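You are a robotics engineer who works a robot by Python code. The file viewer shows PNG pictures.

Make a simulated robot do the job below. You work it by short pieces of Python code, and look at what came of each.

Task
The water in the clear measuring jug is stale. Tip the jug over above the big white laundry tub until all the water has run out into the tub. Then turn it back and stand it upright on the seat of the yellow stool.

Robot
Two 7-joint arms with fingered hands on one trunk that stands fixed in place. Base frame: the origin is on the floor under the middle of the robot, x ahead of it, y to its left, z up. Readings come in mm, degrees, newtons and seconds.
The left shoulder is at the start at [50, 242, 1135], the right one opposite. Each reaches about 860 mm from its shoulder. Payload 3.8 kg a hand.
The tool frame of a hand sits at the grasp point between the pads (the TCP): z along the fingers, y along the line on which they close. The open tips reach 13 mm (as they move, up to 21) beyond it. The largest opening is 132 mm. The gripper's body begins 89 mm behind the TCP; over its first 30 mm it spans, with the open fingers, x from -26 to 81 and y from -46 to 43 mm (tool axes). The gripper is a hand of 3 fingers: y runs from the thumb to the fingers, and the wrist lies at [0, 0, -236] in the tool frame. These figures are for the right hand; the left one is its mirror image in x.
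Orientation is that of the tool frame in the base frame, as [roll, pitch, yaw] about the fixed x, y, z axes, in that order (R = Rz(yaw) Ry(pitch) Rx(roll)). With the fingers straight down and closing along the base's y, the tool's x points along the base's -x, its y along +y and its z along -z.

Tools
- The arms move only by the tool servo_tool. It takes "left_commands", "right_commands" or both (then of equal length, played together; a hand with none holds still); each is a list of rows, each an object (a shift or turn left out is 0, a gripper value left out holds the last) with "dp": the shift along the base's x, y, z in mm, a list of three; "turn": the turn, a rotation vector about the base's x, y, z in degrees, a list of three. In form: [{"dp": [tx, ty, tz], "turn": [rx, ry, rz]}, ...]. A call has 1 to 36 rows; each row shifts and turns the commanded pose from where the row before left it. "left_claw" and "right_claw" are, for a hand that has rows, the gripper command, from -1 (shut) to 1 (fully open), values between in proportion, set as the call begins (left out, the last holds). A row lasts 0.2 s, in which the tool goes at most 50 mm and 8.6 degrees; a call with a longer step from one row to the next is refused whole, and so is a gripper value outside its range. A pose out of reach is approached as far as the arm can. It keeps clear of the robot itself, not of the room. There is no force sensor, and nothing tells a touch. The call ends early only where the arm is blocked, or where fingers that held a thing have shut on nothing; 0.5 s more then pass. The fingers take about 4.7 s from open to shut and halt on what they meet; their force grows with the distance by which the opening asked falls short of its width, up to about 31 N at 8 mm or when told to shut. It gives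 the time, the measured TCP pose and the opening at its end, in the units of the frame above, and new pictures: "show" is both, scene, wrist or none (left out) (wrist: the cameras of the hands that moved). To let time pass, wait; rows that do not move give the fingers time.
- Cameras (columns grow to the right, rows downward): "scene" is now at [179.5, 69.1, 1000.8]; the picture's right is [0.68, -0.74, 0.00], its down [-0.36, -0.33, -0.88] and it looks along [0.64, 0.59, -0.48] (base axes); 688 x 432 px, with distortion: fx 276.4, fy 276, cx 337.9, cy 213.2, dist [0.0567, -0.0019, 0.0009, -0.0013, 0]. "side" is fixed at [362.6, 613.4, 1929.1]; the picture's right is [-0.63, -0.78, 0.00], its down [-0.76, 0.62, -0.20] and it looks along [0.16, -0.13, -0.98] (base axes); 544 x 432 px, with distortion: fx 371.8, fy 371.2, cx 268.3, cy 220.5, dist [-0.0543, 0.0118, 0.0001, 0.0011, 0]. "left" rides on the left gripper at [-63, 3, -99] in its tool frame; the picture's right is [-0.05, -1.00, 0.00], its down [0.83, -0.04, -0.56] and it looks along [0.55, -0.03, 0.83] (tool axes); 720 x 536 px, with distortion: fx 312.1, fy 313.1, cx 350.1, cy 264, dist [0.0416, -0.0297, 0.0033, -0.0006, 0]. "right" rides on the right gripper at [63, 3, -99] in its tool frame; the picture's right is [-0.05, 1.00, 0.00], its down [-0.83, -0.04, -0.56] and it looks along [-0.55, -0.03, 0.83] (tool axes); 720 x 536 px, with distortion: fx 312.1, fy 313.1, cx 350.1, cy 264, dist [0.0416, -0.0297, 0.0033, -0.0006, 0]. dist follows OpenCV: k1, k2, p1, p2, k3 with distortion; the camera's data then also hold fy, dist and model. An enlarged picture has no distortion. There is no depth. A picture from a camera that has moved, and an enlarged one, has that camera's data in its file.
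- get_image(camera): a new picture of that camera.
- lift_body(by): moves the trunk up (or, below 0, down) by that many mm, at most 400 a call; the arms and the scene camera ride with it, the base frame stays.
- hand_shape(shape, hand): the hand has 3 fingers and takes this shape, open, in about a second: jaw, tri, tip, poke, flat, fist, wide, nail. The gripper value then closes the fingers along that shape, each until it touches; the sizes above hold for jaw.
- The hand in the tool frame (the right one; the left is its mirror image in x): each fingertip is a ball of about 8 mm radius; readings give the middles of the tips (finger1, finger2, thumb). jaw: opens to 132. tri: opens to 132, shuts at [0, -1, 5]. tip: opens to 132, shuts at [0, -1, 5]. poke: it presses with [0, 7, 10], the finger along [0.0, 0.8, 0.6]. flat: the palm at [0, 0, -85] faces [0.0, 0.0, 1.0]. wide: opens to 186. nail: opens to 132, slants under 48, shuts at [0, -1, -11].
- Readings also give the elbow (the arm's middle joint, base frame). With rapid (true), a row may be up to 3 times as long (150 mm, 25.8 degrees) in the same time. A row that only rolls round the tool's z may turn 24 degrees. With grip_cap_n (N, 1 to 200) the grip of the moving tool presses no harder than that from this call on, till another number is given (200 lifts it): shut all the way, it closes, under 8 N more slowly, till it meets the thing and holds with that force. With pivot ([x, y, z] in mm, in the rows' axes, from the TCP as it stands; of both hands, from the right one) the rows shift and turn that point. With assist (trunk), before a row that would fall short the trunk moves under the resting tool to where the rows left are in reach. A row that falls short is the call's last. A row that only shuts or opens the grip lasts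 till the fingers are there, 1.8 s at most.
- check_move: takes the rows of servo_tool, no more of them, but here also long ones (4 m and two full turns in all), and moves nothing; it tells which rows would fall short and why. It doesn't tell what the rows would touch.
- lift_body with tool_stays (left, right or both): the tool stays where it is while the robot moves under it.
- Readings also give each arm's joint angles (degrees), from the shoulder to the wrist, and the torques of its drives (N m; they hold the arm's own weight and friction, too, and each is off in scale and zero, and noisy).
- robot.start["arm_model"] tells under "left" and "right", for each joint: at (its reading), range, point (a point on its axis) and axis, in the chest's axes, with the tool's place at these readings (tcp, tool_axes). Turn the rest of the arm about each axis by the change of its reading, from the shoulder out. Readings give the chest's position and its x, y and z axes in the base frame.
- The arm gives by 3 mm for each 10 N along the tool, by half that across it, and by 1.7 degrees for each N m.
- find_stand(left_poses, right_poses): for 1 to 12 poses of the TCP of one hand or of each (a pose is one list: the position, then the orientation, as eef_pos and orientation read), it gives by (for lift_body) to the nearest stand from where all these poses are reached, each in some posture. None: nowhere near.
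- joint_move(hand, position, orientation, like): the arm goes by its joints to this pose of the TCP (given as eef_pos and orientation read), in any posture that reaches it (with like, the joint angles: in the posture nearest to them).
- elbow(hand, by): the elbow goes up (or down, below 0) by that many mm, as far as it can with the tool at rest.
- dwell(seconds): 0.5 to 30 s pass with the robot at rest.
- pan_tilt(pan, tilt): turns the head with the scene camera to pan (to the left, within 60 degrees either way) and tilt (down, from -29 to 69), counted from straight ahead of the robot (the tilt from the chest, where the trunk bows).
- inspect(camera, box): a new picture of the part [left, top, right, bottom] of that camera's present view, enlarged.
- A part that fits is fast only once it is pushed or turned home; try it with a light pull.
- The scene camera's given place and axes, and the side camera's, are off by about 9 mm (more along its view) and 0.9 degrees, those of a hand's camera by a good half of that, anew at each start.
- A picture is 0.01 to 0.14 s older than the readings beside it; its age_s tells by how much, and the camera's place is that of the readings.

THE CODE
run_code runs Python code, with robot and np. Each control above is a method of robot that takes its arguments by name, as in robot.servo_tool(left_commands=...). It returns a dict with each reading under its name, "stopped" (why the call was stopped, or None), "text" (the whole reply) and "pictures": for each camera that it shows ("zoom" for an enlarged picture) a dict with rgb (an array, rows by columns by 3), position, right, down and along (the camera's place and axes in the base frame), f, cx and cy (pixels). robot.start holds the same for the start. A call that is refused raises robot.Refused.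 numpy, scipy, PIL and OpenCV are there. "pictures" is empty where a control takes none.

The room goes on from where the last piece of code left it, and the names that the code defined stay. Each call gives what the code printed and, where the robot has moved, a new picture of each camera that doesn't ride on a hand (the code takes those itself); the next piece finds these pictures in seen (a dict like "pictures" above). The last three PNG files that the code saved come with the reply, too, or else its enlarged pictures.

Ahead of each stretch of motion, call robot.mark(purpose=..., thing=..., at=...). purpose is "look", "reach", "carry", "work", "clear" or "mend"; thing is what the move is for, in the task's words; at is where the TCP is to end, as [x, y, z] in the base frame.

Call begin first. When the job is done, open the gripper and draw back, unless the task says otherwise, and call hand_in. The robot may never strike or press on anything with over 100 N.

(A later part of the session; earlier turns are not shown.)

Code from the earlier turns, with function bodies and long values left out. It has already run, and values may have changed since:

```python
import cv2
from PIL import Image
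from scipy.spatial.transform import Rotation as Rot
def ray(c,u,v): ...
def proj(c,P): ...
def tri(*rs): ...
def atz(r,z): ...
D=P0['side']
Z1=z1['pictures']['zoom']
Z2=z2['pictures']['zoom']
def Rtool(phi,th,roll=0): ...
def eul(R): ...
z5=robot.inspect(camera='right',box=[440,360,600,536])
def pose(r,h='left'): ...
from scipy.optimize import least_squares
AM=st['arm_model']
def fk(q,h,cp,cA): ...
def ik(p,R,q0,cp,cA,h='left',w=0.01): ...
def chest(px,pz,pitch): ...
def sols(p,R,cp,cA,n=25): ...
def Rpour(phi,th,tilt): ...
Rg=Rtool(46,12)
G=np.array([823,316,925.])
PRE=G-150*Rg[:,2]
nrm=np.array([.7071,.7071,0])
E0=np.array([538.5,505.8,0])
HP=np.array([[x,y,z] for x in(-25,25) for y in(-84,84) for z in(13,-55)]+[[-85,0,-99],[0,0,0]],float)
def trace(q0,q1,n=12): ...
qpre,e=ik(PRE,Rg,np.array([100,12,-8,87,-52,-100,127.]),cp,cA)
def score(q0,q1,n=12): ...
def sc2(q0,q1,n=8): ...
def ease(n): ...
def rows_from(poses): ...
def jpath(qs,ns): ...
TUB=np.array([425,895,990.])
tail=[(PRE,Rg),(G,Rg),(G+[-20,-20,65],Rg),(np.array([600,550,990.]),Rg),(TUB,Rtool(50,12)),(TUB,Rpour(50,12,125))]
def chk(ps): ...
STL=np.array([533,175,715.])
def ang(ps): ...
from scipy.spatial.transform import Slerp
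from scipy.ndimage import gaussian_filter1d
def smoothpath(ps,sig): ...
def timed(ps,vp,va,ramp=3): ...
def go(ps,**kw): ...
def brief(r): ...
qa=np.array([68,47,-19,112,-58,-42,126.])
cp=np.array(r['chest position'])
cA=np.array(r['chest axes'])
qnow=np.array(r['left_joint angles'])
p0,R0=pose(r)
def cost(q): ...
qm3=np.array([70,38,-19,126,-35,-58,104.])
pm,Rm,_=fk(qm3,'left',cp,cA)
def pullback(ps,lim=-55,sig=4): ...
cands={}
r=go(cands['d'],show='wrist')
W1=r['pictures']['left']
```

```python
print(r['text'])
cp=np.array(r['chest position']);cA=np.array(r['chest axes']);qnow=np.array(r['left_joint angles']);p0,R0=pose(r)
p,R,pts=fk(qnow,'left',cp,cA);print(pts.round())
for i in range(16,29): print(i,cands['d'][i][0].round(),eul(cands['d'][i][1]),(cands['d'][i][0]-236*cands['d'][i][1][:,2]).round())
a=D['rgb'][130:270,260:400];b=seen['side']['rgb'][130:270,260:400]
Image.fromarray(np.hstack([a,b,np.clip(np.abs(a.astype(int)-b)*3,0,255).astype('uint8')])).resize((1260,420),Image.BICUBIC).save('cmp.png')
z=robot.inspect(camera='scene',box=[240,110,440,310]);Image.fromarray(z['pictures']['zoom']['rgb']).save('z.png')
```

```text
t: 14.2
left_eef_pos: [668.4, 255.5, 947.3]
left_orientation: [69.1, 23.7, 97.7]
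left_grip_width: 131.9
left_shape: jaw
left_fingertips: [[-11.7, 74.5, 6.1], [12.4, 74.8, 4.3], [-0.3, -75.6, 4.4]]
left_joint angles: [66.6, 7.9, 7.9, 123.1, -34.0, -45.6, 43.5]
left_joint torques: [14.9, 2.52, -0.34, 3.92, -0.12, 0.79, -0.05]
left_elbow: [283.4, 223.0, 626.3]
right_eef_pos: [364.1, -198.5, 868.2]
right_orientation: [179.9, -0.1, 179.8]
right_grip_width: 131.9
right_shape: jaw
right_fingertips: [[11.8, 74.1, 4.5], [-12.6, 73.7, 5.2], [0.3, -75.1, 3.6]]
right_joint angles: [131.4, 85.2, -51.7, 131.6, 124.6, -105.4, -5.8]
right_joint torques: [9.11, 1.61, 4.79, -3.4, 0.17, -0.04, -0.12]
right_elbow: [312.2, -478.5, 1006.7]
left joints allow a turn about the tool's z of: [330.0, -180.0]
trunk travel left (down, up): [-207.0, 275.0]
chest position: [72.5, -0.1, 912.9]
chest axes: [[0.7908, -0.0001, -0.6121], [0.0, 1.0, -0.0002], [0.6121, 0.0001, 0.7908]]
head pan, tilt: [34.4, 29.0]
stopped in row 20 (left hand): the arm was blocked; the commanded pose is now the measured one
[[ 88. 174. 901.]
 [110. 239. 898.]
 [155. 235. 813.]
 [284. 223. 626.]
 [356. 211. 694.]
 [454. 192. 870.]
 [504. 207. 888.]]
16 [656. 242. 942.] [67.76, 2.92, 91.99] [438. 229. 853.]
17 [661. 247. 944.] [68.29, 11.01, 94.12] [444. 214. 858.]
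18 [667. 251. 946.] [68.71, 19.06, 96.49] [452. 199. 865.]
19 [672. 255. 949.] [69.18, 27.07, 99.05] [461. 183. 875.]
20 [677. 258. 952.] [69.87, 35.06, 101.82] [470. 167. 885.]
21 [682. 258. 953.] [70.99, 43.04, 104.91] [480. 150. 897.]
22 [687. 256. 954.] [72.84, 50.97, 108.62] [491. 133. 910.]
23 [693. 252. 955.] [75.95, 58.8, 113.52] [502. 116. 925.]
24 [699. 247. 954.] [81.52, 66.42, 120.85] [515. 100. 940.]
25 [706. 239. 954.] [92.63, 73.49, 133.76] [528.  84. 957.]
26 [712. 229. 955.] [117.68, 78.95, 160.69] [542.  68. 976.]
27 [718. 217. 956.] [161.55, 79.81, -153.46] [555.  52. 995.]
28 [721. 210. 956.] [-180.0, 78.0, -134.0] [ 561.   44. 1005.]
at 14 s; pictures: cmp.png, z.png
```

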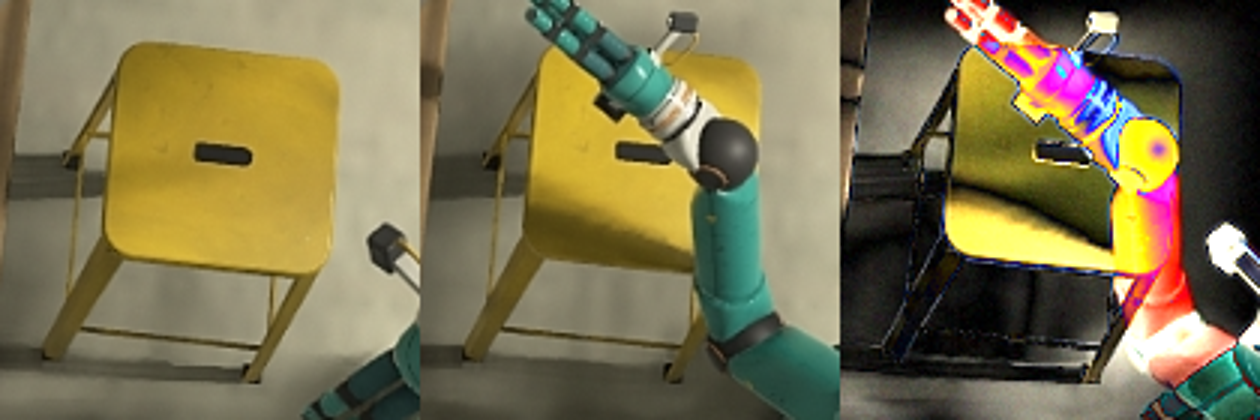

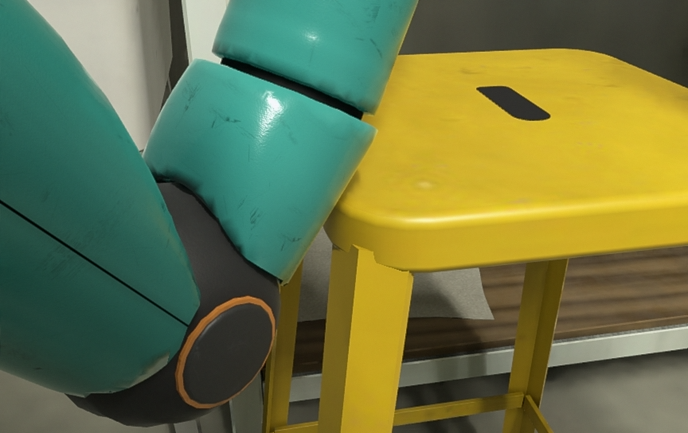

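```python
def fkj(q,h='left'):
    m=AM[h];T=np.eye(4);pts=[];axs=[]
    for i in range(7):
        a=np.array(m['axis'][i]);a=a/np.linalg.norm(a);p=np.array(m['point'][i])
        pts.append(T[:3,:3]@p+T[:3,3]);axs.append(T[:3,:3]@a)
        Ri=cv2.Rodrigues(a*np.radians(q[i]-m['at'][i]))[0]
        Ti=np.eye(4);Ti[:3,:3]=Ri;Ti[:3,3]=p-Ri@p;T=T@Ti
    C=cA.T;p=C@(T[:3,:3]@np.array(m['tcp'])+T[:3,3])+cp;R=C@T[:3,:3]@np.array(m['tool_axes']).T
    pts=np.array(pts)@C.T+cp;axs=np.array(axs)@C.T
    J=np.vstack([np.cross(axs,p-pts).T/1000,axs.T*.3])
    return p,R,pts,J
def sim(q,ps,h='left',lam=.01,sub=4):
    q=np.array(q,float);out=[];rg=np.array(AM[h]['range'])
    for a,b in zip(ps[:-1],ps[1:]):
        sl=Slerp([0,1],Rot.from_matrix([a[1],b[1]]))
        for t in np.linspace(0,1,sub+1)[1:]:
            pt=a[0]+(b[0]-a[0])*t;Rt=sl(t).as_matrix()
            for it in range(2):
                p,R,pts,J=fkj(q,h);e=np.r_[(pt-p)/1000,.3*Rot.from_matrix(Rt@R.T).as_rotvec()]
                q=np.clip(q+np.degrees(J.T@np.linalg.solve(J@J.T+lam**2*np.eye(6),e)),rg[:,0],rg[:,1])
        out.append(q.copy())
    return out
q1=np.array([27.9,107.3,36.7,121.8,-49,115.2,-36.1]);q2=np.array([32.7,100.1,12.3,117,-25.3,36.4,9.6])
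ps1=[fk(q1,'left',cp,cA)[:2]]+jpath([q1,q1+(qa-q1)*.42],[15])
print(sim(q1,ps1)[-1].round(),q2)
o=sim(q2,cands['d']);print(o[17].round(),o[18].round(),qnow)
qr=np.array([135.0,26.7,-50.7,103.5,105.1,-113.6,21.5]);pr,Rr_,_=fk(qr,'right',cp,cA)
print(sim(qr,[(pr+[0,-27*i,0],Rr_) for i in range(11)],'right')[-1].round(),r['right_joint angles'])
```

```text
[ 34.  99.  12. 117. -27.  37.  11.] [ 32.7 100.1  12.3 117.  -25.3  36.4   9.6]
[ 65.  12.   7. 124. -31. -45.  42.] [ 69.   5.   9. 122. -38. -46.  46.] [ 66.6   7.9   7.9 123.1 -34.  -45.6  43.5]
[ 116.   77.  -32.  131.  123. -115.    1.] [131.4, 85.2, -51.7, 131.6, 124.6, -105.4, -5.8]
at 14 s; pictures: none, as the robot has not moved
```

```python
tng=np.array([.7071,-.7071,0]);SC=np.array([533,175,0.])
def d_stool(P):
    a=np.abs((P-SC)@nrm)-88;b=np.abs((P-SC)@tng)-88
    h=np.hypot(np.maximum(a,0),np.maximum(b,0))-45
    return np.hypot(np.maximum(h,0),np.maximum(P[:,2]-643,0))
def d_table(P):
    return np.hypot(np.maximum(-(P-E0)@nrm,0),np.maximum(P[:,2]-852,0))
def armclear(q):
    p,R,pts,_=fkj(q)
    A=np.vstack([np.linspace(pts[i],pts[j],8) for i,j in ((2,3),(3,4),(4,5),(5,6))])
    return round(d_stool(A).min()),round(d_table(A).min())
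print('now (touching)',armclear(qnow))
def dense(keys,n=12):
    out=[keys[0]]
    for a,b in zip(keys[:-1],keys[1:]):
        sl=Slerp([0,1],Rot.from_matrix([a[1],b[1]]))
        out+=[(a[0]+(b[0]-a[0])*t,sl(t).as_matrix()) for t in np.linspace(0,1,n+1)[1:]]
    return out
def show(q,ps,every=3):
    o=sim(q,ps)
    for i in list(range(0,len(o)-1,every))+[len(o)-1]:
        p,R,pts,_=fkj(o[i]);print(i,o[i].round(),'tcp',p.round(),'err',np.linalg.norm(p-ps[i+1][0]).round(),'el',pts[3].round(),armclear(o[i]))
    return o[-1]
q=show(qnow,dense([(p0,R0),(p0+[-35,60,10],R0)],4),1)
print('on without elbow')
q=show(q,dense([(p0+[-35,60,10],R0),(PRE,Rg),(G,Rg)]),2)
q=show(q,dense(tail[1:]+[(TUB,Rtool(50,12)),(np.array([500,450,980.]),Rtool(10,12)),(STL+[0,0,80],Rtool(-45,12)),(STL,Rtool(-45,12))],6),3)
zj=robot.inspect(camera='left',box=[250,80,570,350])['pictures']['zoom'];Image.fromarray(zj['rgb']).save('zj.png')
```

```text
now (touching) (49, 239)
0 [ 66.  10.   9. 125. -31. -47.  43.] tcp [660. 270. 950.] err 0.0 el [282. 237. 624.] (57, 234)
1 [ 64.  12.  11. 127. -27. -48.  42.] tcp [651. 285. 952.] err 0.0 el [279. 251. 623.] (67, 231)
2 [ 63.  14.  12. 129. -24. -50.  41.] tcp [642. 300. 955.] err 0.0 el [276. 266. 622.] (79, 227)
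3 [ 62.  17.  14. 131. -21. -51.  41.] tcp [633. 315. 957.] err 0.0 el [272. 281. 621.] (92, 223)
on without elbow
0 [ 66.  10.  13. 129. -28. -51.  44.] tcp [641. 307. 957.] err 0.0 el [282. 240. 624.] (66, 230)
2 [ 72.  -2.  14. 124. -43. -50.  53.] tcp [655. 289. 957.] err 0.0 el [295. 166. 643.] (50, 245)
4 [ 80. -11.  17. 117. -58. -50.  65.] tcp [670. 272. 957.] err 0.0 el [303. 108. 673.] (79, 258)
6 [ 87. -16.  20. 110. -70. -53.  81.] tcp [685. 254. 957.] err 0.0 el [313.  73. 706.] (112, 269)
8 [ 95. -18.  23. 101. -79. -60.  96.] tcp [699. 237. 956.] err 0.0 el [327.  55. 739.] (137, 280)
10 [103. -18.  26.  92. -83. -67. 109.] tcp [714. 219. 956.] err 0.0 el [343.  45. 773.] (160, 289)
12 [107. -16.  29.  86. -83. -70. 116.] tcp [730. 219. 954.] err 0.0 el [357.  48. 792.] (170, 282)
14 [107. -13.  31.  83. -81. -68. 117.] tcp [747. 237. 948.] err 0.0 el [367.  61. 794.] (165, 258)
16 [108. -10.  32.  80. -80. -67. 118.] tcp [764. 254. 943.] err 0.0 el [377.  74. 797.] (162, 235)
18 [108.  -7.  34.  77. -78. -65. 119.] tcp [781. 272. 938.] err 0.0 el [387.  88. 801.] (161, 212)
20 [109.  -4.  35.  73. -77. -63. 121.] tcp [798. 290. 933.] err 0.0 el [396. 102. 806.] (164, 189)
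22 [110.  -1.  36.  68. -76. -61. 123.] tcp [815. 307. 928.] err 0.0 el [405. 118. 812.] (169, 167)
23 [110.   1.  36.  66. -76. -60. 124.] tcp [823. 316. 925.] err 0.0 el [410. 126. 816.] (173, 156)
0 [111.   1.  36.  66. -76. -61. 123.] tcp [820. 313. 936.] err 0.0 el [410. 123. 821.] (178, 167)
3 [114.  -0.  36.  67. -76. -63. 120.] tcp [810. 303. 968.] err 0.0 el [411. 115. 837.] (194, 201)
6 [113.  -1.  38.  81. -71. -65. 107.] tcp [769. 338. 990.] err 0.0 el [407. 111. 827.] (184, 220)
9 [107.   4.  45. 108. -51. -70.  78.] tcp [668. 465. 990.] err 0.0 el [411. 150. 798.] (155, 210)
12 [105.  21.  58. 116. -30. -80.  58.] tcp [571. 607. 990.] err 0.0 el [426. 250. 808.] (165, 194)
15 [104.  46.  74.  99. -14. -81.  46.] tcp [483. 780. 990.] err 0.0 el [397. 388. 846.] (232, 140)
18 [ 93.  64.  79.  78.  -7. -71.  29.] tcp [425. 895. 990.] err 0.0 el [332. 473. 854.] (305, 120)
21 [ 66.  61.  72.  84.   1. -57.  -5.] tcp [425. 895. 990.] err 0.0 el [264. 494. 772.] (308, 102)
24 [ 55.  61.  71.  84.   5. -51. -16.] tcp [425. 895. 990.] err 0.0 el [227. 506. 756.] (321, 98)
27 [ 85.  62.  77.  81.  -5. -67.  17.] tcp [425. 895. 990.] err 0.0 el [318. 477. 825.] (295, 112)
30 [103.  57.  81.  93.  -6. -87.  38.] tcp [437. 821. 988.] err 0.0 el [368. 438. 866.] (280, 138)
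33 [ 107.   37.   73.  127.   -3. -115.   38.] tcp [472. 608. 992.] err 13.0 el [418. 339. 840.] (207, 188)
36 [ 118.   14.   73.  144.   -8. -115.   26.] tcp [500. 478. 991.] err 85.0 el [438. 200. 861.] (218, 256)
39 [ 153.    6.  122.  144.  -39. -115.  -43.] tcp [533. 312. 828.] err 55.0 el [ 402.  113. 1026.] (273, 225)
42 [ 158.   13.  147.  136.  -50. -115.  -69.] tcp [535. 185. 781.] err 10.0 el [ 401.  140. 1053.] (186, 233)
45 [ 151.   13.  147.  133.  -47. -115.  -72.] tcp [539. 205. 739.] err 30.0 el [ 417.  145. 1015.] (158, 224)
47 [ 146.   12.  147.  131.  -44. -115.  -73.] tcp [541. 216. 711.] err 41.0 el [424. 147. 988.] (140, 218)
at 14 s; pictures: zj.png
```

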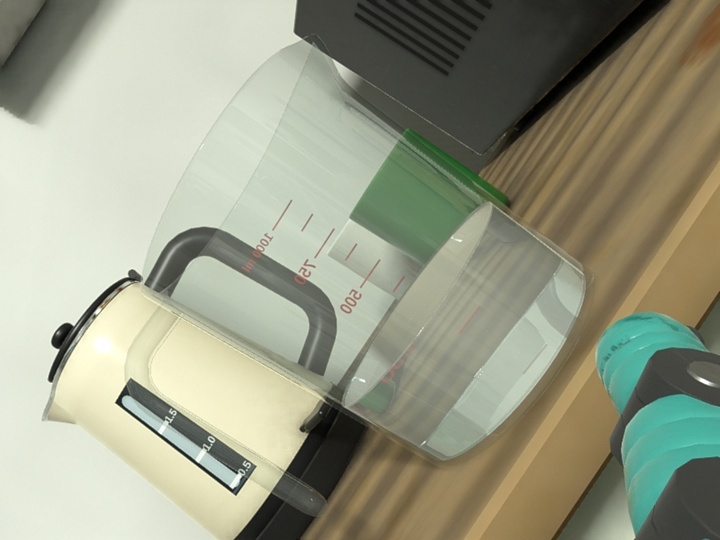

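```python
Z5=z5['pictures']['zoom']
print('spout',tri(ray(Z1,527,81),ray(Z2,284,71),ray(zj,311,35),ray(Z5,310,457)))
print('spout',tri(ray(Z2,284,71),ray(zj,311,35)))
print('hbot',tri(ray(Z1,172,316),ray(Z2,250,408),ray(zj,322,508)))
# silhouette fit: cone radius r0 at z=850, slope k
def conedist(o,d,c,r0,k):
    t=np.linspace(50,1400,2701);P=o+t[:,None]*d
    return (np.hypot(P[:,0]-c[0],P[:,1]-c[1])-(r0+k*(P[:,2]-850))).min()
sil=[(zj,150,288),(zj,250,349),(zj,340,405),(zj,430,460),(zj,400,121),(zj,495,196),(zj,583,266)]
def f(x): return [conedist(*ray(*s),x[:2],x[2],x[3]) for s in sil]+[.5*(x[2]+148*x[3]-59.8)]
s=least_squares(f,[820,313,51,.055],diff_step=1e-4);print(s.x,s.fun.round(2))
PRE2=G-110*Rg[:,2]
for k1,k2 in [((p0+[-15,35,25],R0),(np.array([690,280,985.]),Rtool(22,3,25)))]:
    ps=smoothpath(dense([(p0,R0),k1],5)+dense([k1,k2,(PRE2,Rg)],12)[1:],2)
    print(ang(ps),max(((HP@R.T+p-E0)@nrm).max() for p,R in ps))
    q=show(qnow,ps,2);print(chk(timed(ps,30,7,2)+tail[1:]))
```

```text
spout (array([ 864.8,  268.3, 1004.2]), [9.3, 5.1, 0.6, 9.1])
spout (array([ 863.1,  265.7, 1004.4]), [2.5, 2.5])
hbot (array([752.3, 387.7, 885.6]), [6.5, 6.0, 3.3])
[8.25527024e+02 3.26511700e+02 5.19155626e+01 4.83490992e-02] [-1.21 -0.53  0.5   1.14  1.88 -0.02 -1.95 -0.36]
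(81, 155) -9.172077225873391
0 [ 67.   9.   9. 124. -32. -47.  43.] tcp [665. 262. 952.] err 0.0 el [287. 230. 627.] (53, 237)
2 [ 67.  11.  10. 126. -29. -49.  42.] tcp [660. 275. 962.] err 0.0 el [292. 240. 631.] (60, 234)
4 [ 69.  12.  11. 126. -27. -52.  42.] tcp [658. 284. 969.] err 0.0 el [300. 241. 636.] (61, 233)
6 [ 72.  10.  13. 126. -27. -56.  43.] tcp [660. 288. 974.] err 0.0 el [310. 227. 644.] (55, 236)
8 [ 75.   7.  14. 125. -28. -59.  45.] tcp [666. 287. 976.] err 0.0 el [322. 205. 656.] (45, 242)
10 [ 80.   4.  16. 124. -30. -63.  48.] tcp [672. 285. 979.] err 0.0 el [334. 182. 670.] (40, 247)
12 [ 84.   1.  18. 122. -32. -67.  51.] tcp [678. 283. 981.] err 0.0 el [345. 163. 687.] (48, 252)
14 [ 88.  -1.  20. 120. -34. -70.  55.] tcp [684. 281. 982.] err 0.0 el [354. 145. 704.] (63, 257)
16 [ 91.  -3.  22. 118. -38. -71.  60.] tcp [691. 278. 982.] err 0.0 el [359. 129. 719.] (79, 260)
18 [ 93.  -6.  22. 114. -44. -70.  67.] tcp [700. 273. 978.] err 0.0 el [359. 114. 729.] (92, 261)
20 [ 95.  -8.  23. 109. -51. -68.  76.] tcp [709. 266. 973.] err 0.0 el [358. 100. 737.] (103, 261)
22 [ 97.  -9.  23. 103. -59. -67.  86.] tcp [719. 259. 966.] err 0.0 el [359.  90. 746.] (115, 261)
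24 [100. -10.  24.  97. -66. -67.  97.] tcp [729. 252. 960.] err 0.0 el [362.  83. 758.] (126, 260)
26 [102. -10.  24.  90. -72. -69. 107.] tcp [739. 246. 954.] err 0.0 el [367.  79. 771.] (138, 258)
28 [106.  -9.  25.  83. -77. -72. 118.] tcp [748. 239. 948.] err 0.0 el [375.  78. 787.] (152, 256)
ok
at 14 s; pictures: scene, side
```

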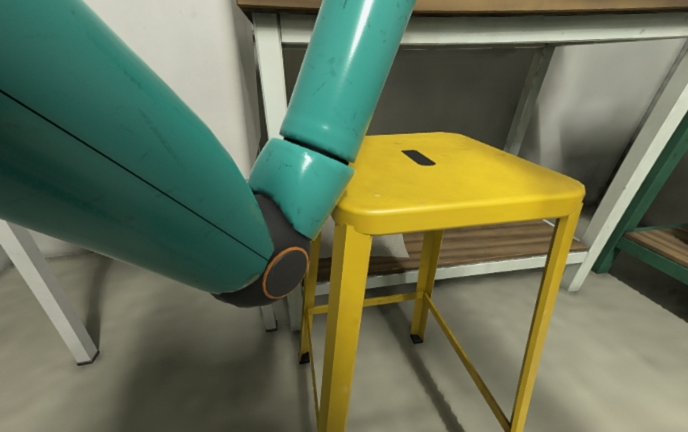

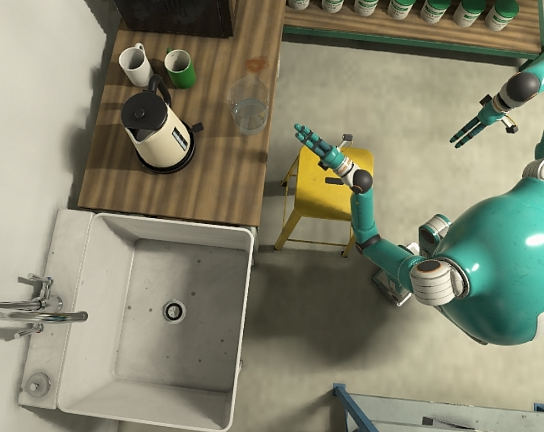

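```python
def swivel(q,dz):
    q=q.copy();p1,R1,pts,J=fkj(q);z0=pts[3,2];last=None
    for i in range(400):
        p,R,pts,J=fkj(q)
        if (pts[3,2]-z0)/dz>=1: break
        n=np.linalg.svd(J)[2][-1]
        if last is None: n=n*np.sign((fkj(q+n)[2][3,2]-fkj(q-n)[2][3,2])*dz)
        else: n=n*np.sign(n@last)
        last=n;e=np.r_[(p1-p)/1000,.3*Rot.from_matrix(R1@R.T).as_rotvec()]
        q=q+n+np.degrees(np.linalg.pinv(J)@e)
    return q
k1=(p0+[-20,35,5],R0)
qs=sim(qnow,dense([(p0,R0),k1],4))[-1]
for dz in (40,80,120):
    q=swivel(qs,dz);print('dz',dz,q.round(),fkj(q)[2][3].round(),armclear(q))
    show(q,dense([k1,(PRE,Rg)])+[(G,Rg)],2)
```

```text
dz 40 [ 62.  37.  -3. 128. -32. -61.  69.] [285. 375. 662.] (132, 229)
0 [ 66.  31.  -4. 126. -37. -64.  72.] tcp [654. 284. 953.] err 0.0 el [299. 344. 657.] (109, 236)
2 [ 72.  22.  -5. 121. -45. -68.  78.] tcp [667. 270. 953.] err 0.0 el [322. 286. 658.] (75, 249)
4 [ 78.  15.  -5. 114. -53. -73.  86.] tcp [679. 257. 954.] err 0.0 el [341. 235. 671.] (51, 261)
6 [ 84.   9.  -3. 107. -59. -78.  95.] tcp [691. 244. 955.] err 0.0 el [358. 192. 693.] (50, 271)
8 [ 91.   4.  -0.  99. -64. -82. 105.] tcp [703. 230. 955.] err 0.0 el [372. 157. 721.] (78, 281)
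10 [ 98.   1.   4.  91. -66. -87. 115.] tcp [715. 217. 956.] err 0.0 el [383. 130. 754.] (112, 290)
12 [105.  13.  14.  65. -58. -73. 130.] tcp [823. 316. 925.] err 0.0 el [420. 184. 802.] (159, 156)
dz 80 [ 64.  49. -10. 128. -32. -68.  81.] [290. 424. 703.] (165, 229)
0 [ 67.  44. -12. 126. -35. -71.  83.] tcp [654. 284. 953.] err 0.0 el [306. 396. 694.] (143, 236)
2 [ 73.  34. -13. 121. -42. -77.  88.] tcp [667. 270. 953.] err 0.0 el [334. 341. 688.] (109, 249)
4 [ 79.  26. -13. 114. -48. -83.  94.] tcp [679. 257. 954.] err 0.0 el [357. 290. 693.] (85, 261)
6 [ 86.  20. -12. 107. -52. -87. 102.] tcp [691. 244. 955.] err 0.0 el [375. 243. 709.] (71, 271)
8 [ 92.  14.  -9.  99. -56. -92. 111.] tcp [703. 230. 955.] err 0.0 el [389. 203. 732.] (89, 281)
10 [ 98.  10.  -6.  91. -57. -95. 120.] tcp [715. 217. 956.] err 0.0 el [400. 170. 761.] (118, 290)
12 [104.  18.   4.  65. -49. -78. 134.] tcp [823. 316. 925.] err 0.0 el [425. 212. 804.] (161, 156)
dz 120 [ 66.  58. -17. 128. -31. -73.  90.] [294. 455. 742.] (189, 209)
0 [ 70.  53. -19. 126. -33. -77.  92.] tcp [654. 284. 953.] err 0.0 el [312. 429. 731.] (171, 214)
2 [ 76.  43. -20. 121. -38. -84.  95.] tcp [667. 270. 953.] err 0.0 el [342. 377. 718.] (137, 230)
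4 [ 82.  35. -20. 115. -43. -89. 101.] tcp [679. 257. 954.] err 0.0 el [367. 325. 719.] (113, 249)
6 [ 88.  27. -19. 107. -47. -94. 108.] tcp [691. 244. 955.] err 0.0 el [386. 278. 729.] (97, 269)
8 [ 93.  21. -16.  99. -49. -98. 115.] tcp [703. 230. 955.] err 0.0 el [400. 236. 747.] (104, 281)
10 [  99.   16.  -12.   91.  -50. -101.  124.] tcp [715. 217. 956.] err 0.0 el [410. 199. 771.] (128, 290)
12 [104.  23.  -3.  65. -43. -81. 137.] tcp [823. 316. 925.] err 0.0 el [427. 233. 809.] (166, 156)
at 14 s; pictures: none, as the robot has not moved
```

```python
def upd(r):
    global cp,cA,qnow,p0,R0
    cp=np.array(r['chest position']);cA=np.array(r['chest axes']);qnow=np.array(r['left_joint angles']);p0,R0=pose(r);brief(r)
robot.mark(purpose='mend',thing='arm clear of the yellow stool',at=k1[0].round().tolist())
r=go(timed(dense([(p0,R0),k1],4),20,8,1));upd(r)
assert not r['stopped'] and r['left_elbow'][1]>240
r=robot.elbow(hand='left',by=120);upd(r)
G=np.array([824,323,925.]);PRE=G-135*Rg[:,2]
ps=dense([(p0,R0),(PRE,Rg)]);show(qnow,ps,2);print(max(((HP@R.T+p-E0)@nrm).max() for p,R in ps),chk(timed(ps,30,7,2)))
```

```text
15.4 None [649.8, 290.7, 951.1] [69.2, 23.3, 97.6] 131.9 [63.8, 12.9, 11.0, 128.0, -26.3, -48.2, 41.5] [276.2, 256.9, 620.2] [11.62, 4.05, -0.03, 4.44, -0.13, 0.93, -0.04] [74.5, 0.7, 913.7]
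17.1 None [649.8, 290.2, 951.0] [68.9, 23.3, 97.6] 131.9 [66.3, 57.7, -17.5, 128.1, -31.2, -73.2, 90.2] [294.3, 454.9, 740.5] [11.79, 7.84, 5.5, 3.19, -0.53, 0.28, -0.12] [74.5, 0.7, 913.6]
0 [ 69.  53. -19. 126. -34. -77.  92.] tcp [657. 285. 951.] err 0.0 el [312. 431. 730.] (170, 213)
2 [ 75.  43. -20. 121. -39. -83.  96.] tcp [670. 275. 952.] err 0.0 el [342. 380. 718.] (137, 228)
4 [ 81.  35. -19. 114. -43. -88. 101.] tcp [684. 264. 952.] err 0.0 el [366. 331. 718.] (114, 246)
6 [ 87.  28. -18. 107. -46. -92. 108.] tcp [698. 254. 952.] err 0.0 el [385. 285. 728.] (98, 259)
8 [ 92.  22. -15.  99. -48. -96. 116.] tcp [712. 244. 953.] err 0.0 el [400. 244. 745.] (103, 266)
10 [ 98.  17. -11.  91. -49. -99. 124.] tcp [725. 233. 953.] err 0.0 el [412. 209. 770.] (127, 272)
11 [ 101.   15.   -9.   86.  -49. -100.  129.] tcp [732. 228. 953.] err 0.0 el [416. 194. 784.] (141, 274)
-40.03257903415586 ok
at 17 s; pictures: scene, side
```

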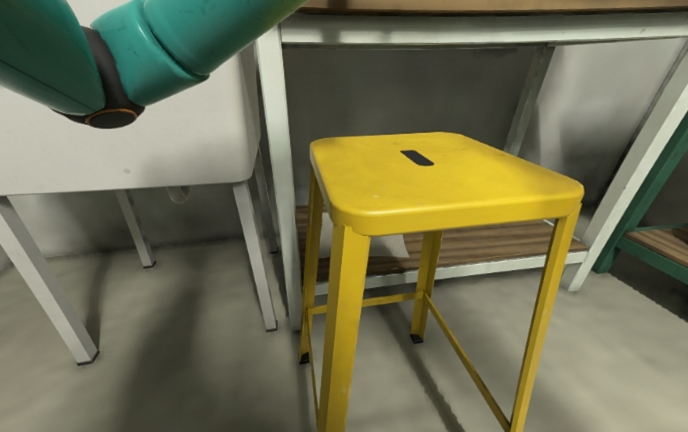

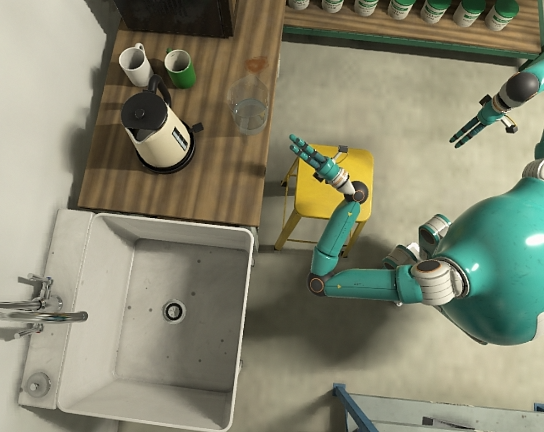

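```python
W2=robot.inspect(camera='left',box=[250,60,590,330])['pictures']['zoom']
robot.mark(purpose='reach',thing='clear measuring jug',at=G.tolist())
r=go(timed(ps,30,7.5,2),show='wrist');upd(r)
W3=r['pictures']['left'];Image.fromarray(W3['rgb']).save('w3.png')
Z6=robot.inspect(camera='left',box=[170,0,510,270])['pictures']['zoom'];Image.fromarray(Z6['rgb']).save('z6.png')
```

```text
20.0 None [731.3, 227.5, 955.1] [179.9, 77.9, -134.1] 131.9 [101.6, 15.2, -8.7, 86.1, -49.1, -99.9, 128.8] [416.2, 191.5, 784.4] [17.21, 3.71, 1.46, 4.61, -0.46, 0.81, -0.06] [74.4, 0.6, 914.0]
at 20 s; pictures: scene, side, w3.png, z6.png
```

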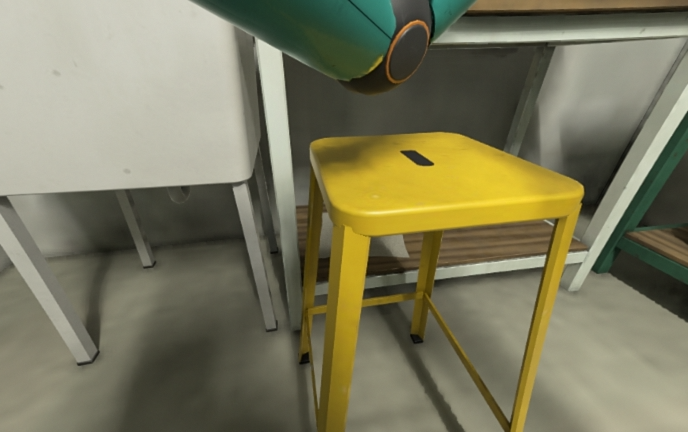

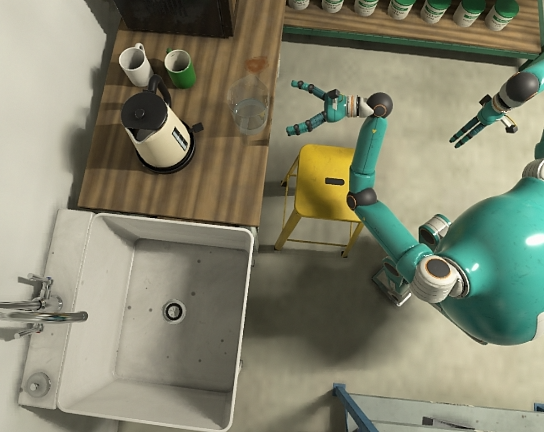

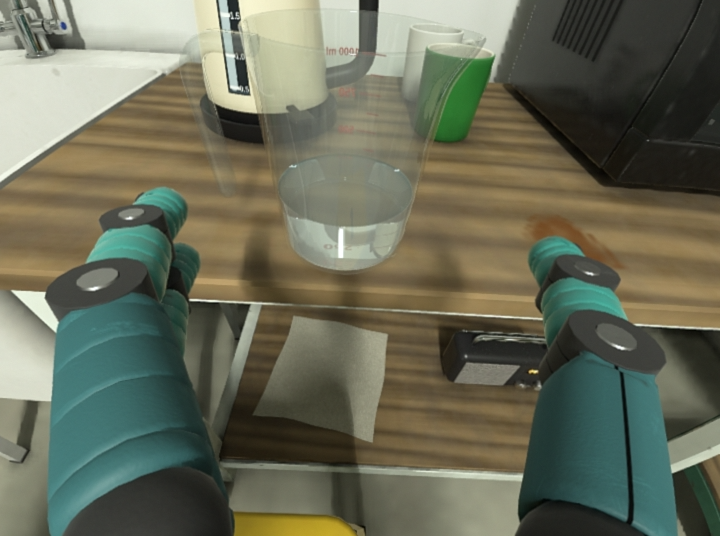

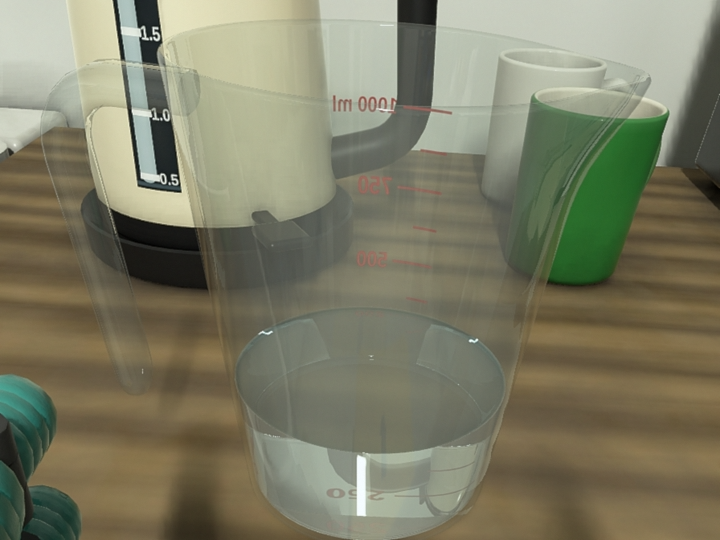

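```python
print('spout',tri(ray(Z6,651,69),ray(zj,311,35)),tri(ray(Z6,651,69),ray(zj,311,35),ray(Z2,284,71)))
print('hbot',tri(ray(Z6,137,388),ray(zj,322,508)),tri(ray(Z6,137,388),ray(zj,322,508),ray(Z2,250,408)))
sil6=[(Z6,160,60),(Z6,205,250),(Z6,233,385),(Z6,256,490),(Z6,540,250),(Z6,507,390),(Z6,484,490)]
def f(x): return [conedist(*ray(*s),x[:2],x[2],x[3]) for s in sil6]+[.4*conedist(*ray(*s),x[:2],x[2],x[3]) for s in sil]+[.5*(x[2]+148*x[3]-59.5)]
s=least_squares(f,[820,313,51,.055],diff_step=1e-4);print(s.x,s.fun.round(2));JC=s.x
yv=Rg[:,1];hv=np.array([np.cos(np.radians(46)),np.sin(np.radians(46)),0]);C=np.array([JC[0],JC[1],0])
for nm,uv in [('in top',(92,120)),('in mid',(115,250)),('in bot',(148,375)),('out',(42,120)),('out mid',(82,250)),('under root',(140,103)),('rim L',(160,52))]:
    o,d=ray(Z6,*uv);P=o+d*((C-o)@hv)/(d@hv);print(nm,((P-C)@yv).round(1),P[2].round(1))
o,d=ray(W3,346,274);t=((C-hv*JC[2]-o)@hv)/(d@hv);print('bottom front',o+d*t)
im=W3['rgb'].copy()
for tip in r['left_fingertips']:
    P=p0+R0@np.array(tip);u=proj(W3,P)[0];cv2.circle(im,tuple(int(a) for a in u),int(8*312/((P-W3['position'])@W3['along'])),(255,0,0),1)
for z in (850,892,925,1002):
    a=np.linspace(0,2*np.pi,60);rr=JC[2]+JC[3]*(z-850)
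    for u in proj(W3,np.stack([JC[0]+rr*np.cos(a),JC[1]+rr*np.sin(a),z+0*a],1)): cv2.circle(im,tuple(int(round(b)) for b in u),1,(255,0,0),-1)
Image.fromarray(im[:360]).resize((1440,720),Image.BICUBIC).save('ov.png')
print('lateral of jug from TCP',(C-p0)@yv,'ahead',(C-p0)@hv)
Z7=robot.inspect(camera='side',box=[215,60,345,160])['pictures']['zoom'];im=Z7['rgb'].copy()
for tip in r['left_fingertips']:
    u=proj(Z7,p0+R0@np.array(tip))[0];cv2.circle(im,tuple(int(a) for a in u),10,(255,0,0),1)
Image.fromarray(im).resize((1088,870),Image.BICUBIC).save('ov2.png')
```

```text
spout (array([ 872.3,  270.5, 1005.1]), [0.7, 0.7]) (array([ 863.2,  265.7, 1005.2]), [1.1, 3.0, 2.2])
hbot (array([755.1, 393.1, 887.1]), [0.4, 0.4]) (array([752.4, 385.9, 890.7]), [0.8, 3.2, 2.7])
[8.20983209e+02 3.23366567e+02 5.06802686e+01 5.26220419e-02] [ 1.75 -0.04 -0.44 -1.4  -2.51 -0.05  2.59 -0.59 -0.24  0.25  0.57  0.54
 -0.13 -0.81 -0.52]
in top 86.0 983.4
in mid 88.7 945.1
in bot 87.8 896.3
out 100.9 982.6
out mid 100.0 944.5
under root 70.8 988.5
rim L 62.5 1001.0
bottom front [788.34923146 284.42696873 855.70073732]
lateral of jug from TCP 2.081811159689935 ahead 131.25982911977673
at 20 s; pictures: ov.png, ov2.png
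```

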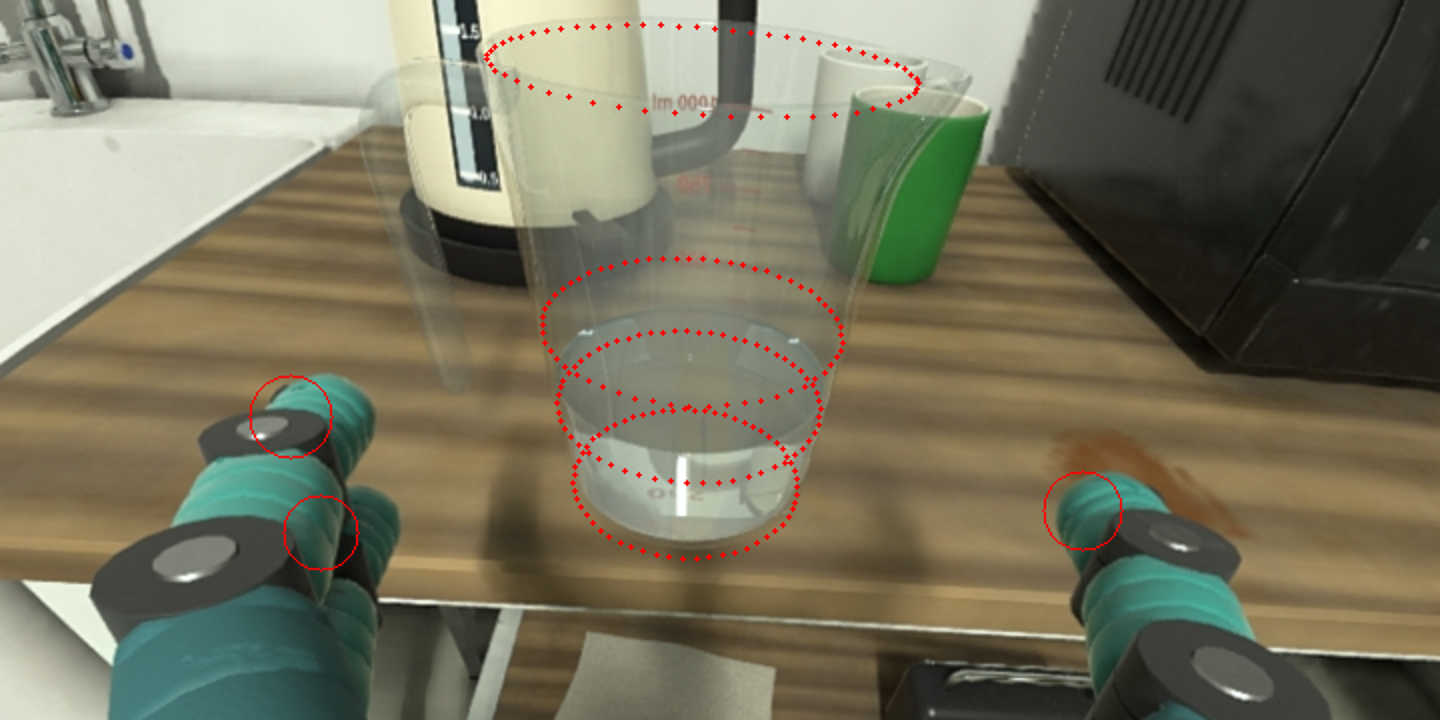

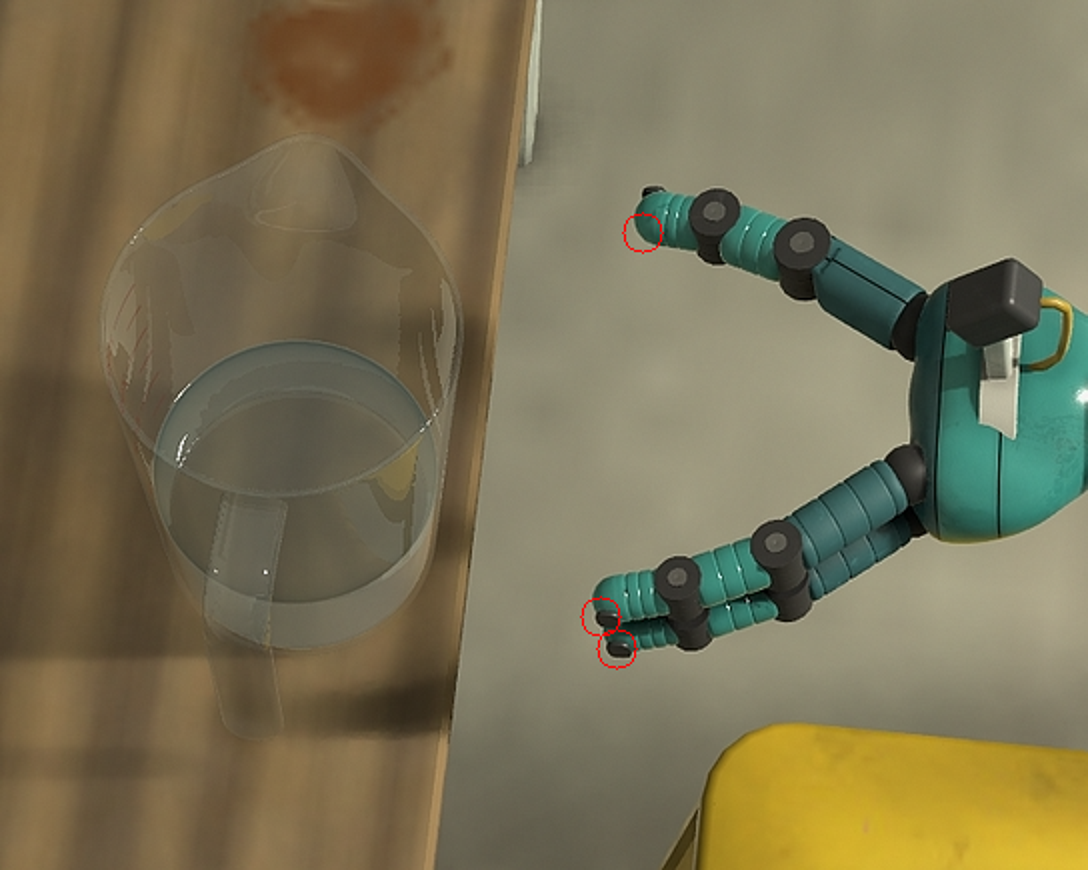

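```python
G=np.array([815.2,324.5,925.])+2*hv
A=G-35*Rg[:,2]
ps=smoothpath(dense([(p0,R0),(G-90*Rg[:,2],Rg),(A,Rg)],8),2)
robot.mark(purpose='reach',thing='clear measuring jug',at=G.round().tolist())
r=go(timed(ps,22,7.5,2),show='wrist',left_claw=0.88);upd(r);print(A,r['left_fingertips'])
W4=r['pictures']['left'];Image.fromarray(W4['rgb']).save('w4.png')
Z8=robot.inspect(camera='side',box=[215,65,315,150])['pictures']['zoom'];Image.fromarray(Z8['rgb']).resize((1088,870),Image.BICUBIC).save('z8.png')
```

```text
21.7 None [793.6, 302.2, 931.2] [179.8, 78.0, -134.5] 123.8 [101.0, 21.1, -2.6, 75.2, -44.1, -86.5, 132.7] [418.7, 230.0, 789.8] [18.17, 5.64, 1.05, 5.27, -0.4, 0.79, -0.13] [74.4, 0.8, 914.0]
[792.8075721  301.31196211 932.27690918] [[-11.8, 69.6, 5.0], [12.4, 71.1, 4.8], [-0.2, -70.9, 4.2]]
at 22 s; pictures: scene, side, w4.png, z8.png
```

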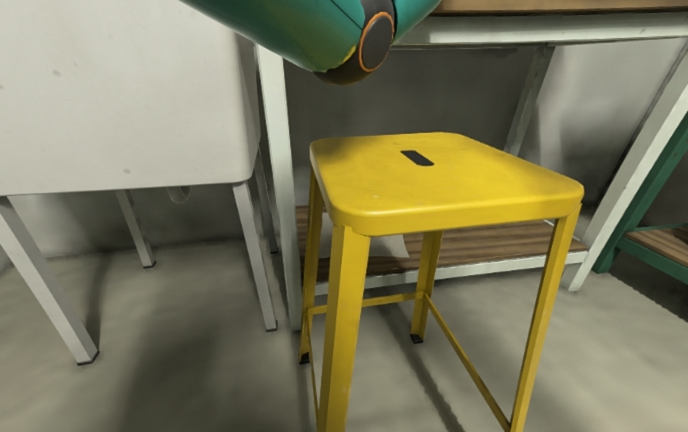

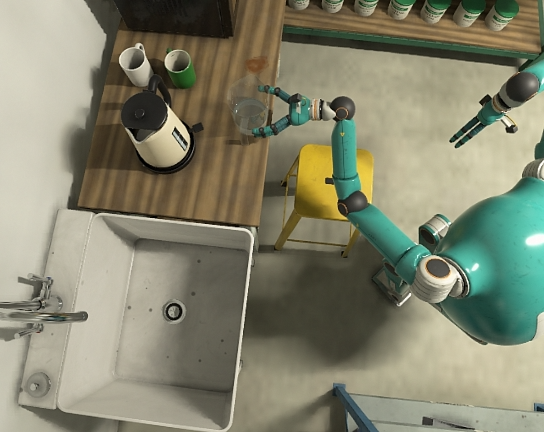

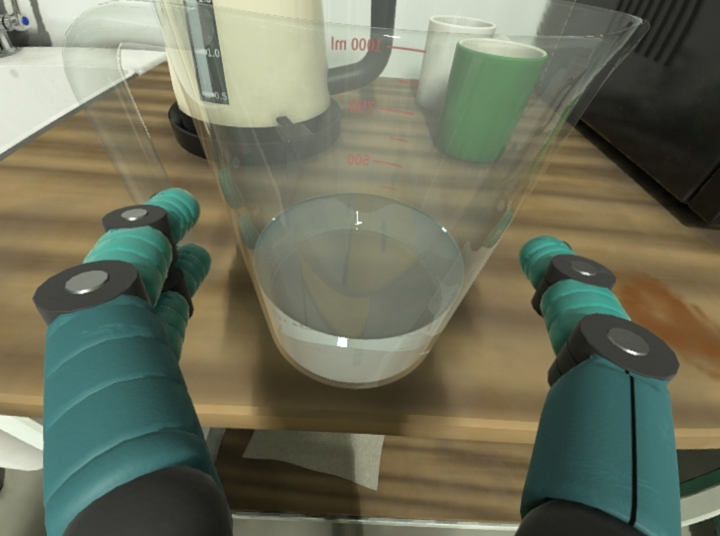

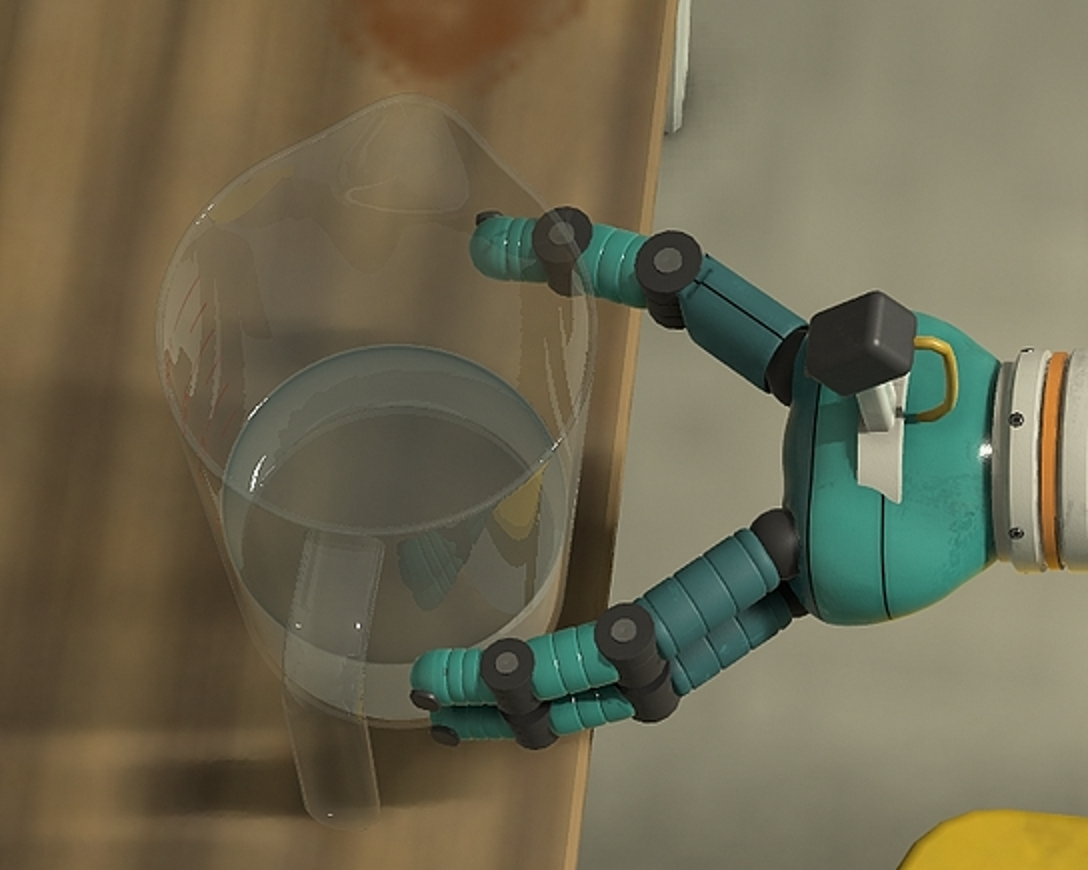

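```python
r=go(timed(dense([(A,Rg),(G,Rg)],4),15,7.5,1));upd(r)
assert not r['stopped']
r=robot.servo_tool(left_commands=[{}]*3,left_claw=-1,show='wrist');upd(r);print(r['left_fingertips'])
W5=r['pictures']['left'];Image.fromarray(W5['rgb']).save('w5.png')
Z9=robot.inspect(camera='side',box=[215,65,315,150])['pictures']['zoom'];Image.fromarray(Z9['rgb']).resize((1088,870),Image.BICUBIC).save('z9.png')
```

```text
22.8 None [815.9, 327.9, 924.5] [179.6, 78.0, -134.5] 123.8 [102.1, 23.8, -2.2, 68.9, -41.9, -81.7, 135.3] [424.3, 242.9, 799.3] [18.73, 5.88, 1.19, 5.58, -0.53, 0.6, -0.1] [74.5, 0.7, 913.9]
24.6 None [816.1, 327.7, 924.2] [178.5, 78.2, -135.7] 103.8 [102.1, 23.8, -2.3, 68.9, -41.9, -81.7, 135.2] [424.3, 242.9, 799.3] [19.21, 6.42, 0.92, 5.79, -0.76, 0.73, 0.01] [74.6, 0.7, 913.9]
[[-11.9, 59.0, 4.9], [12.2, 58.2, 4.5], [0.0, -64.3, 4.1]]
at 25 s; pictures: scene, side, w5.png, z9.png
```

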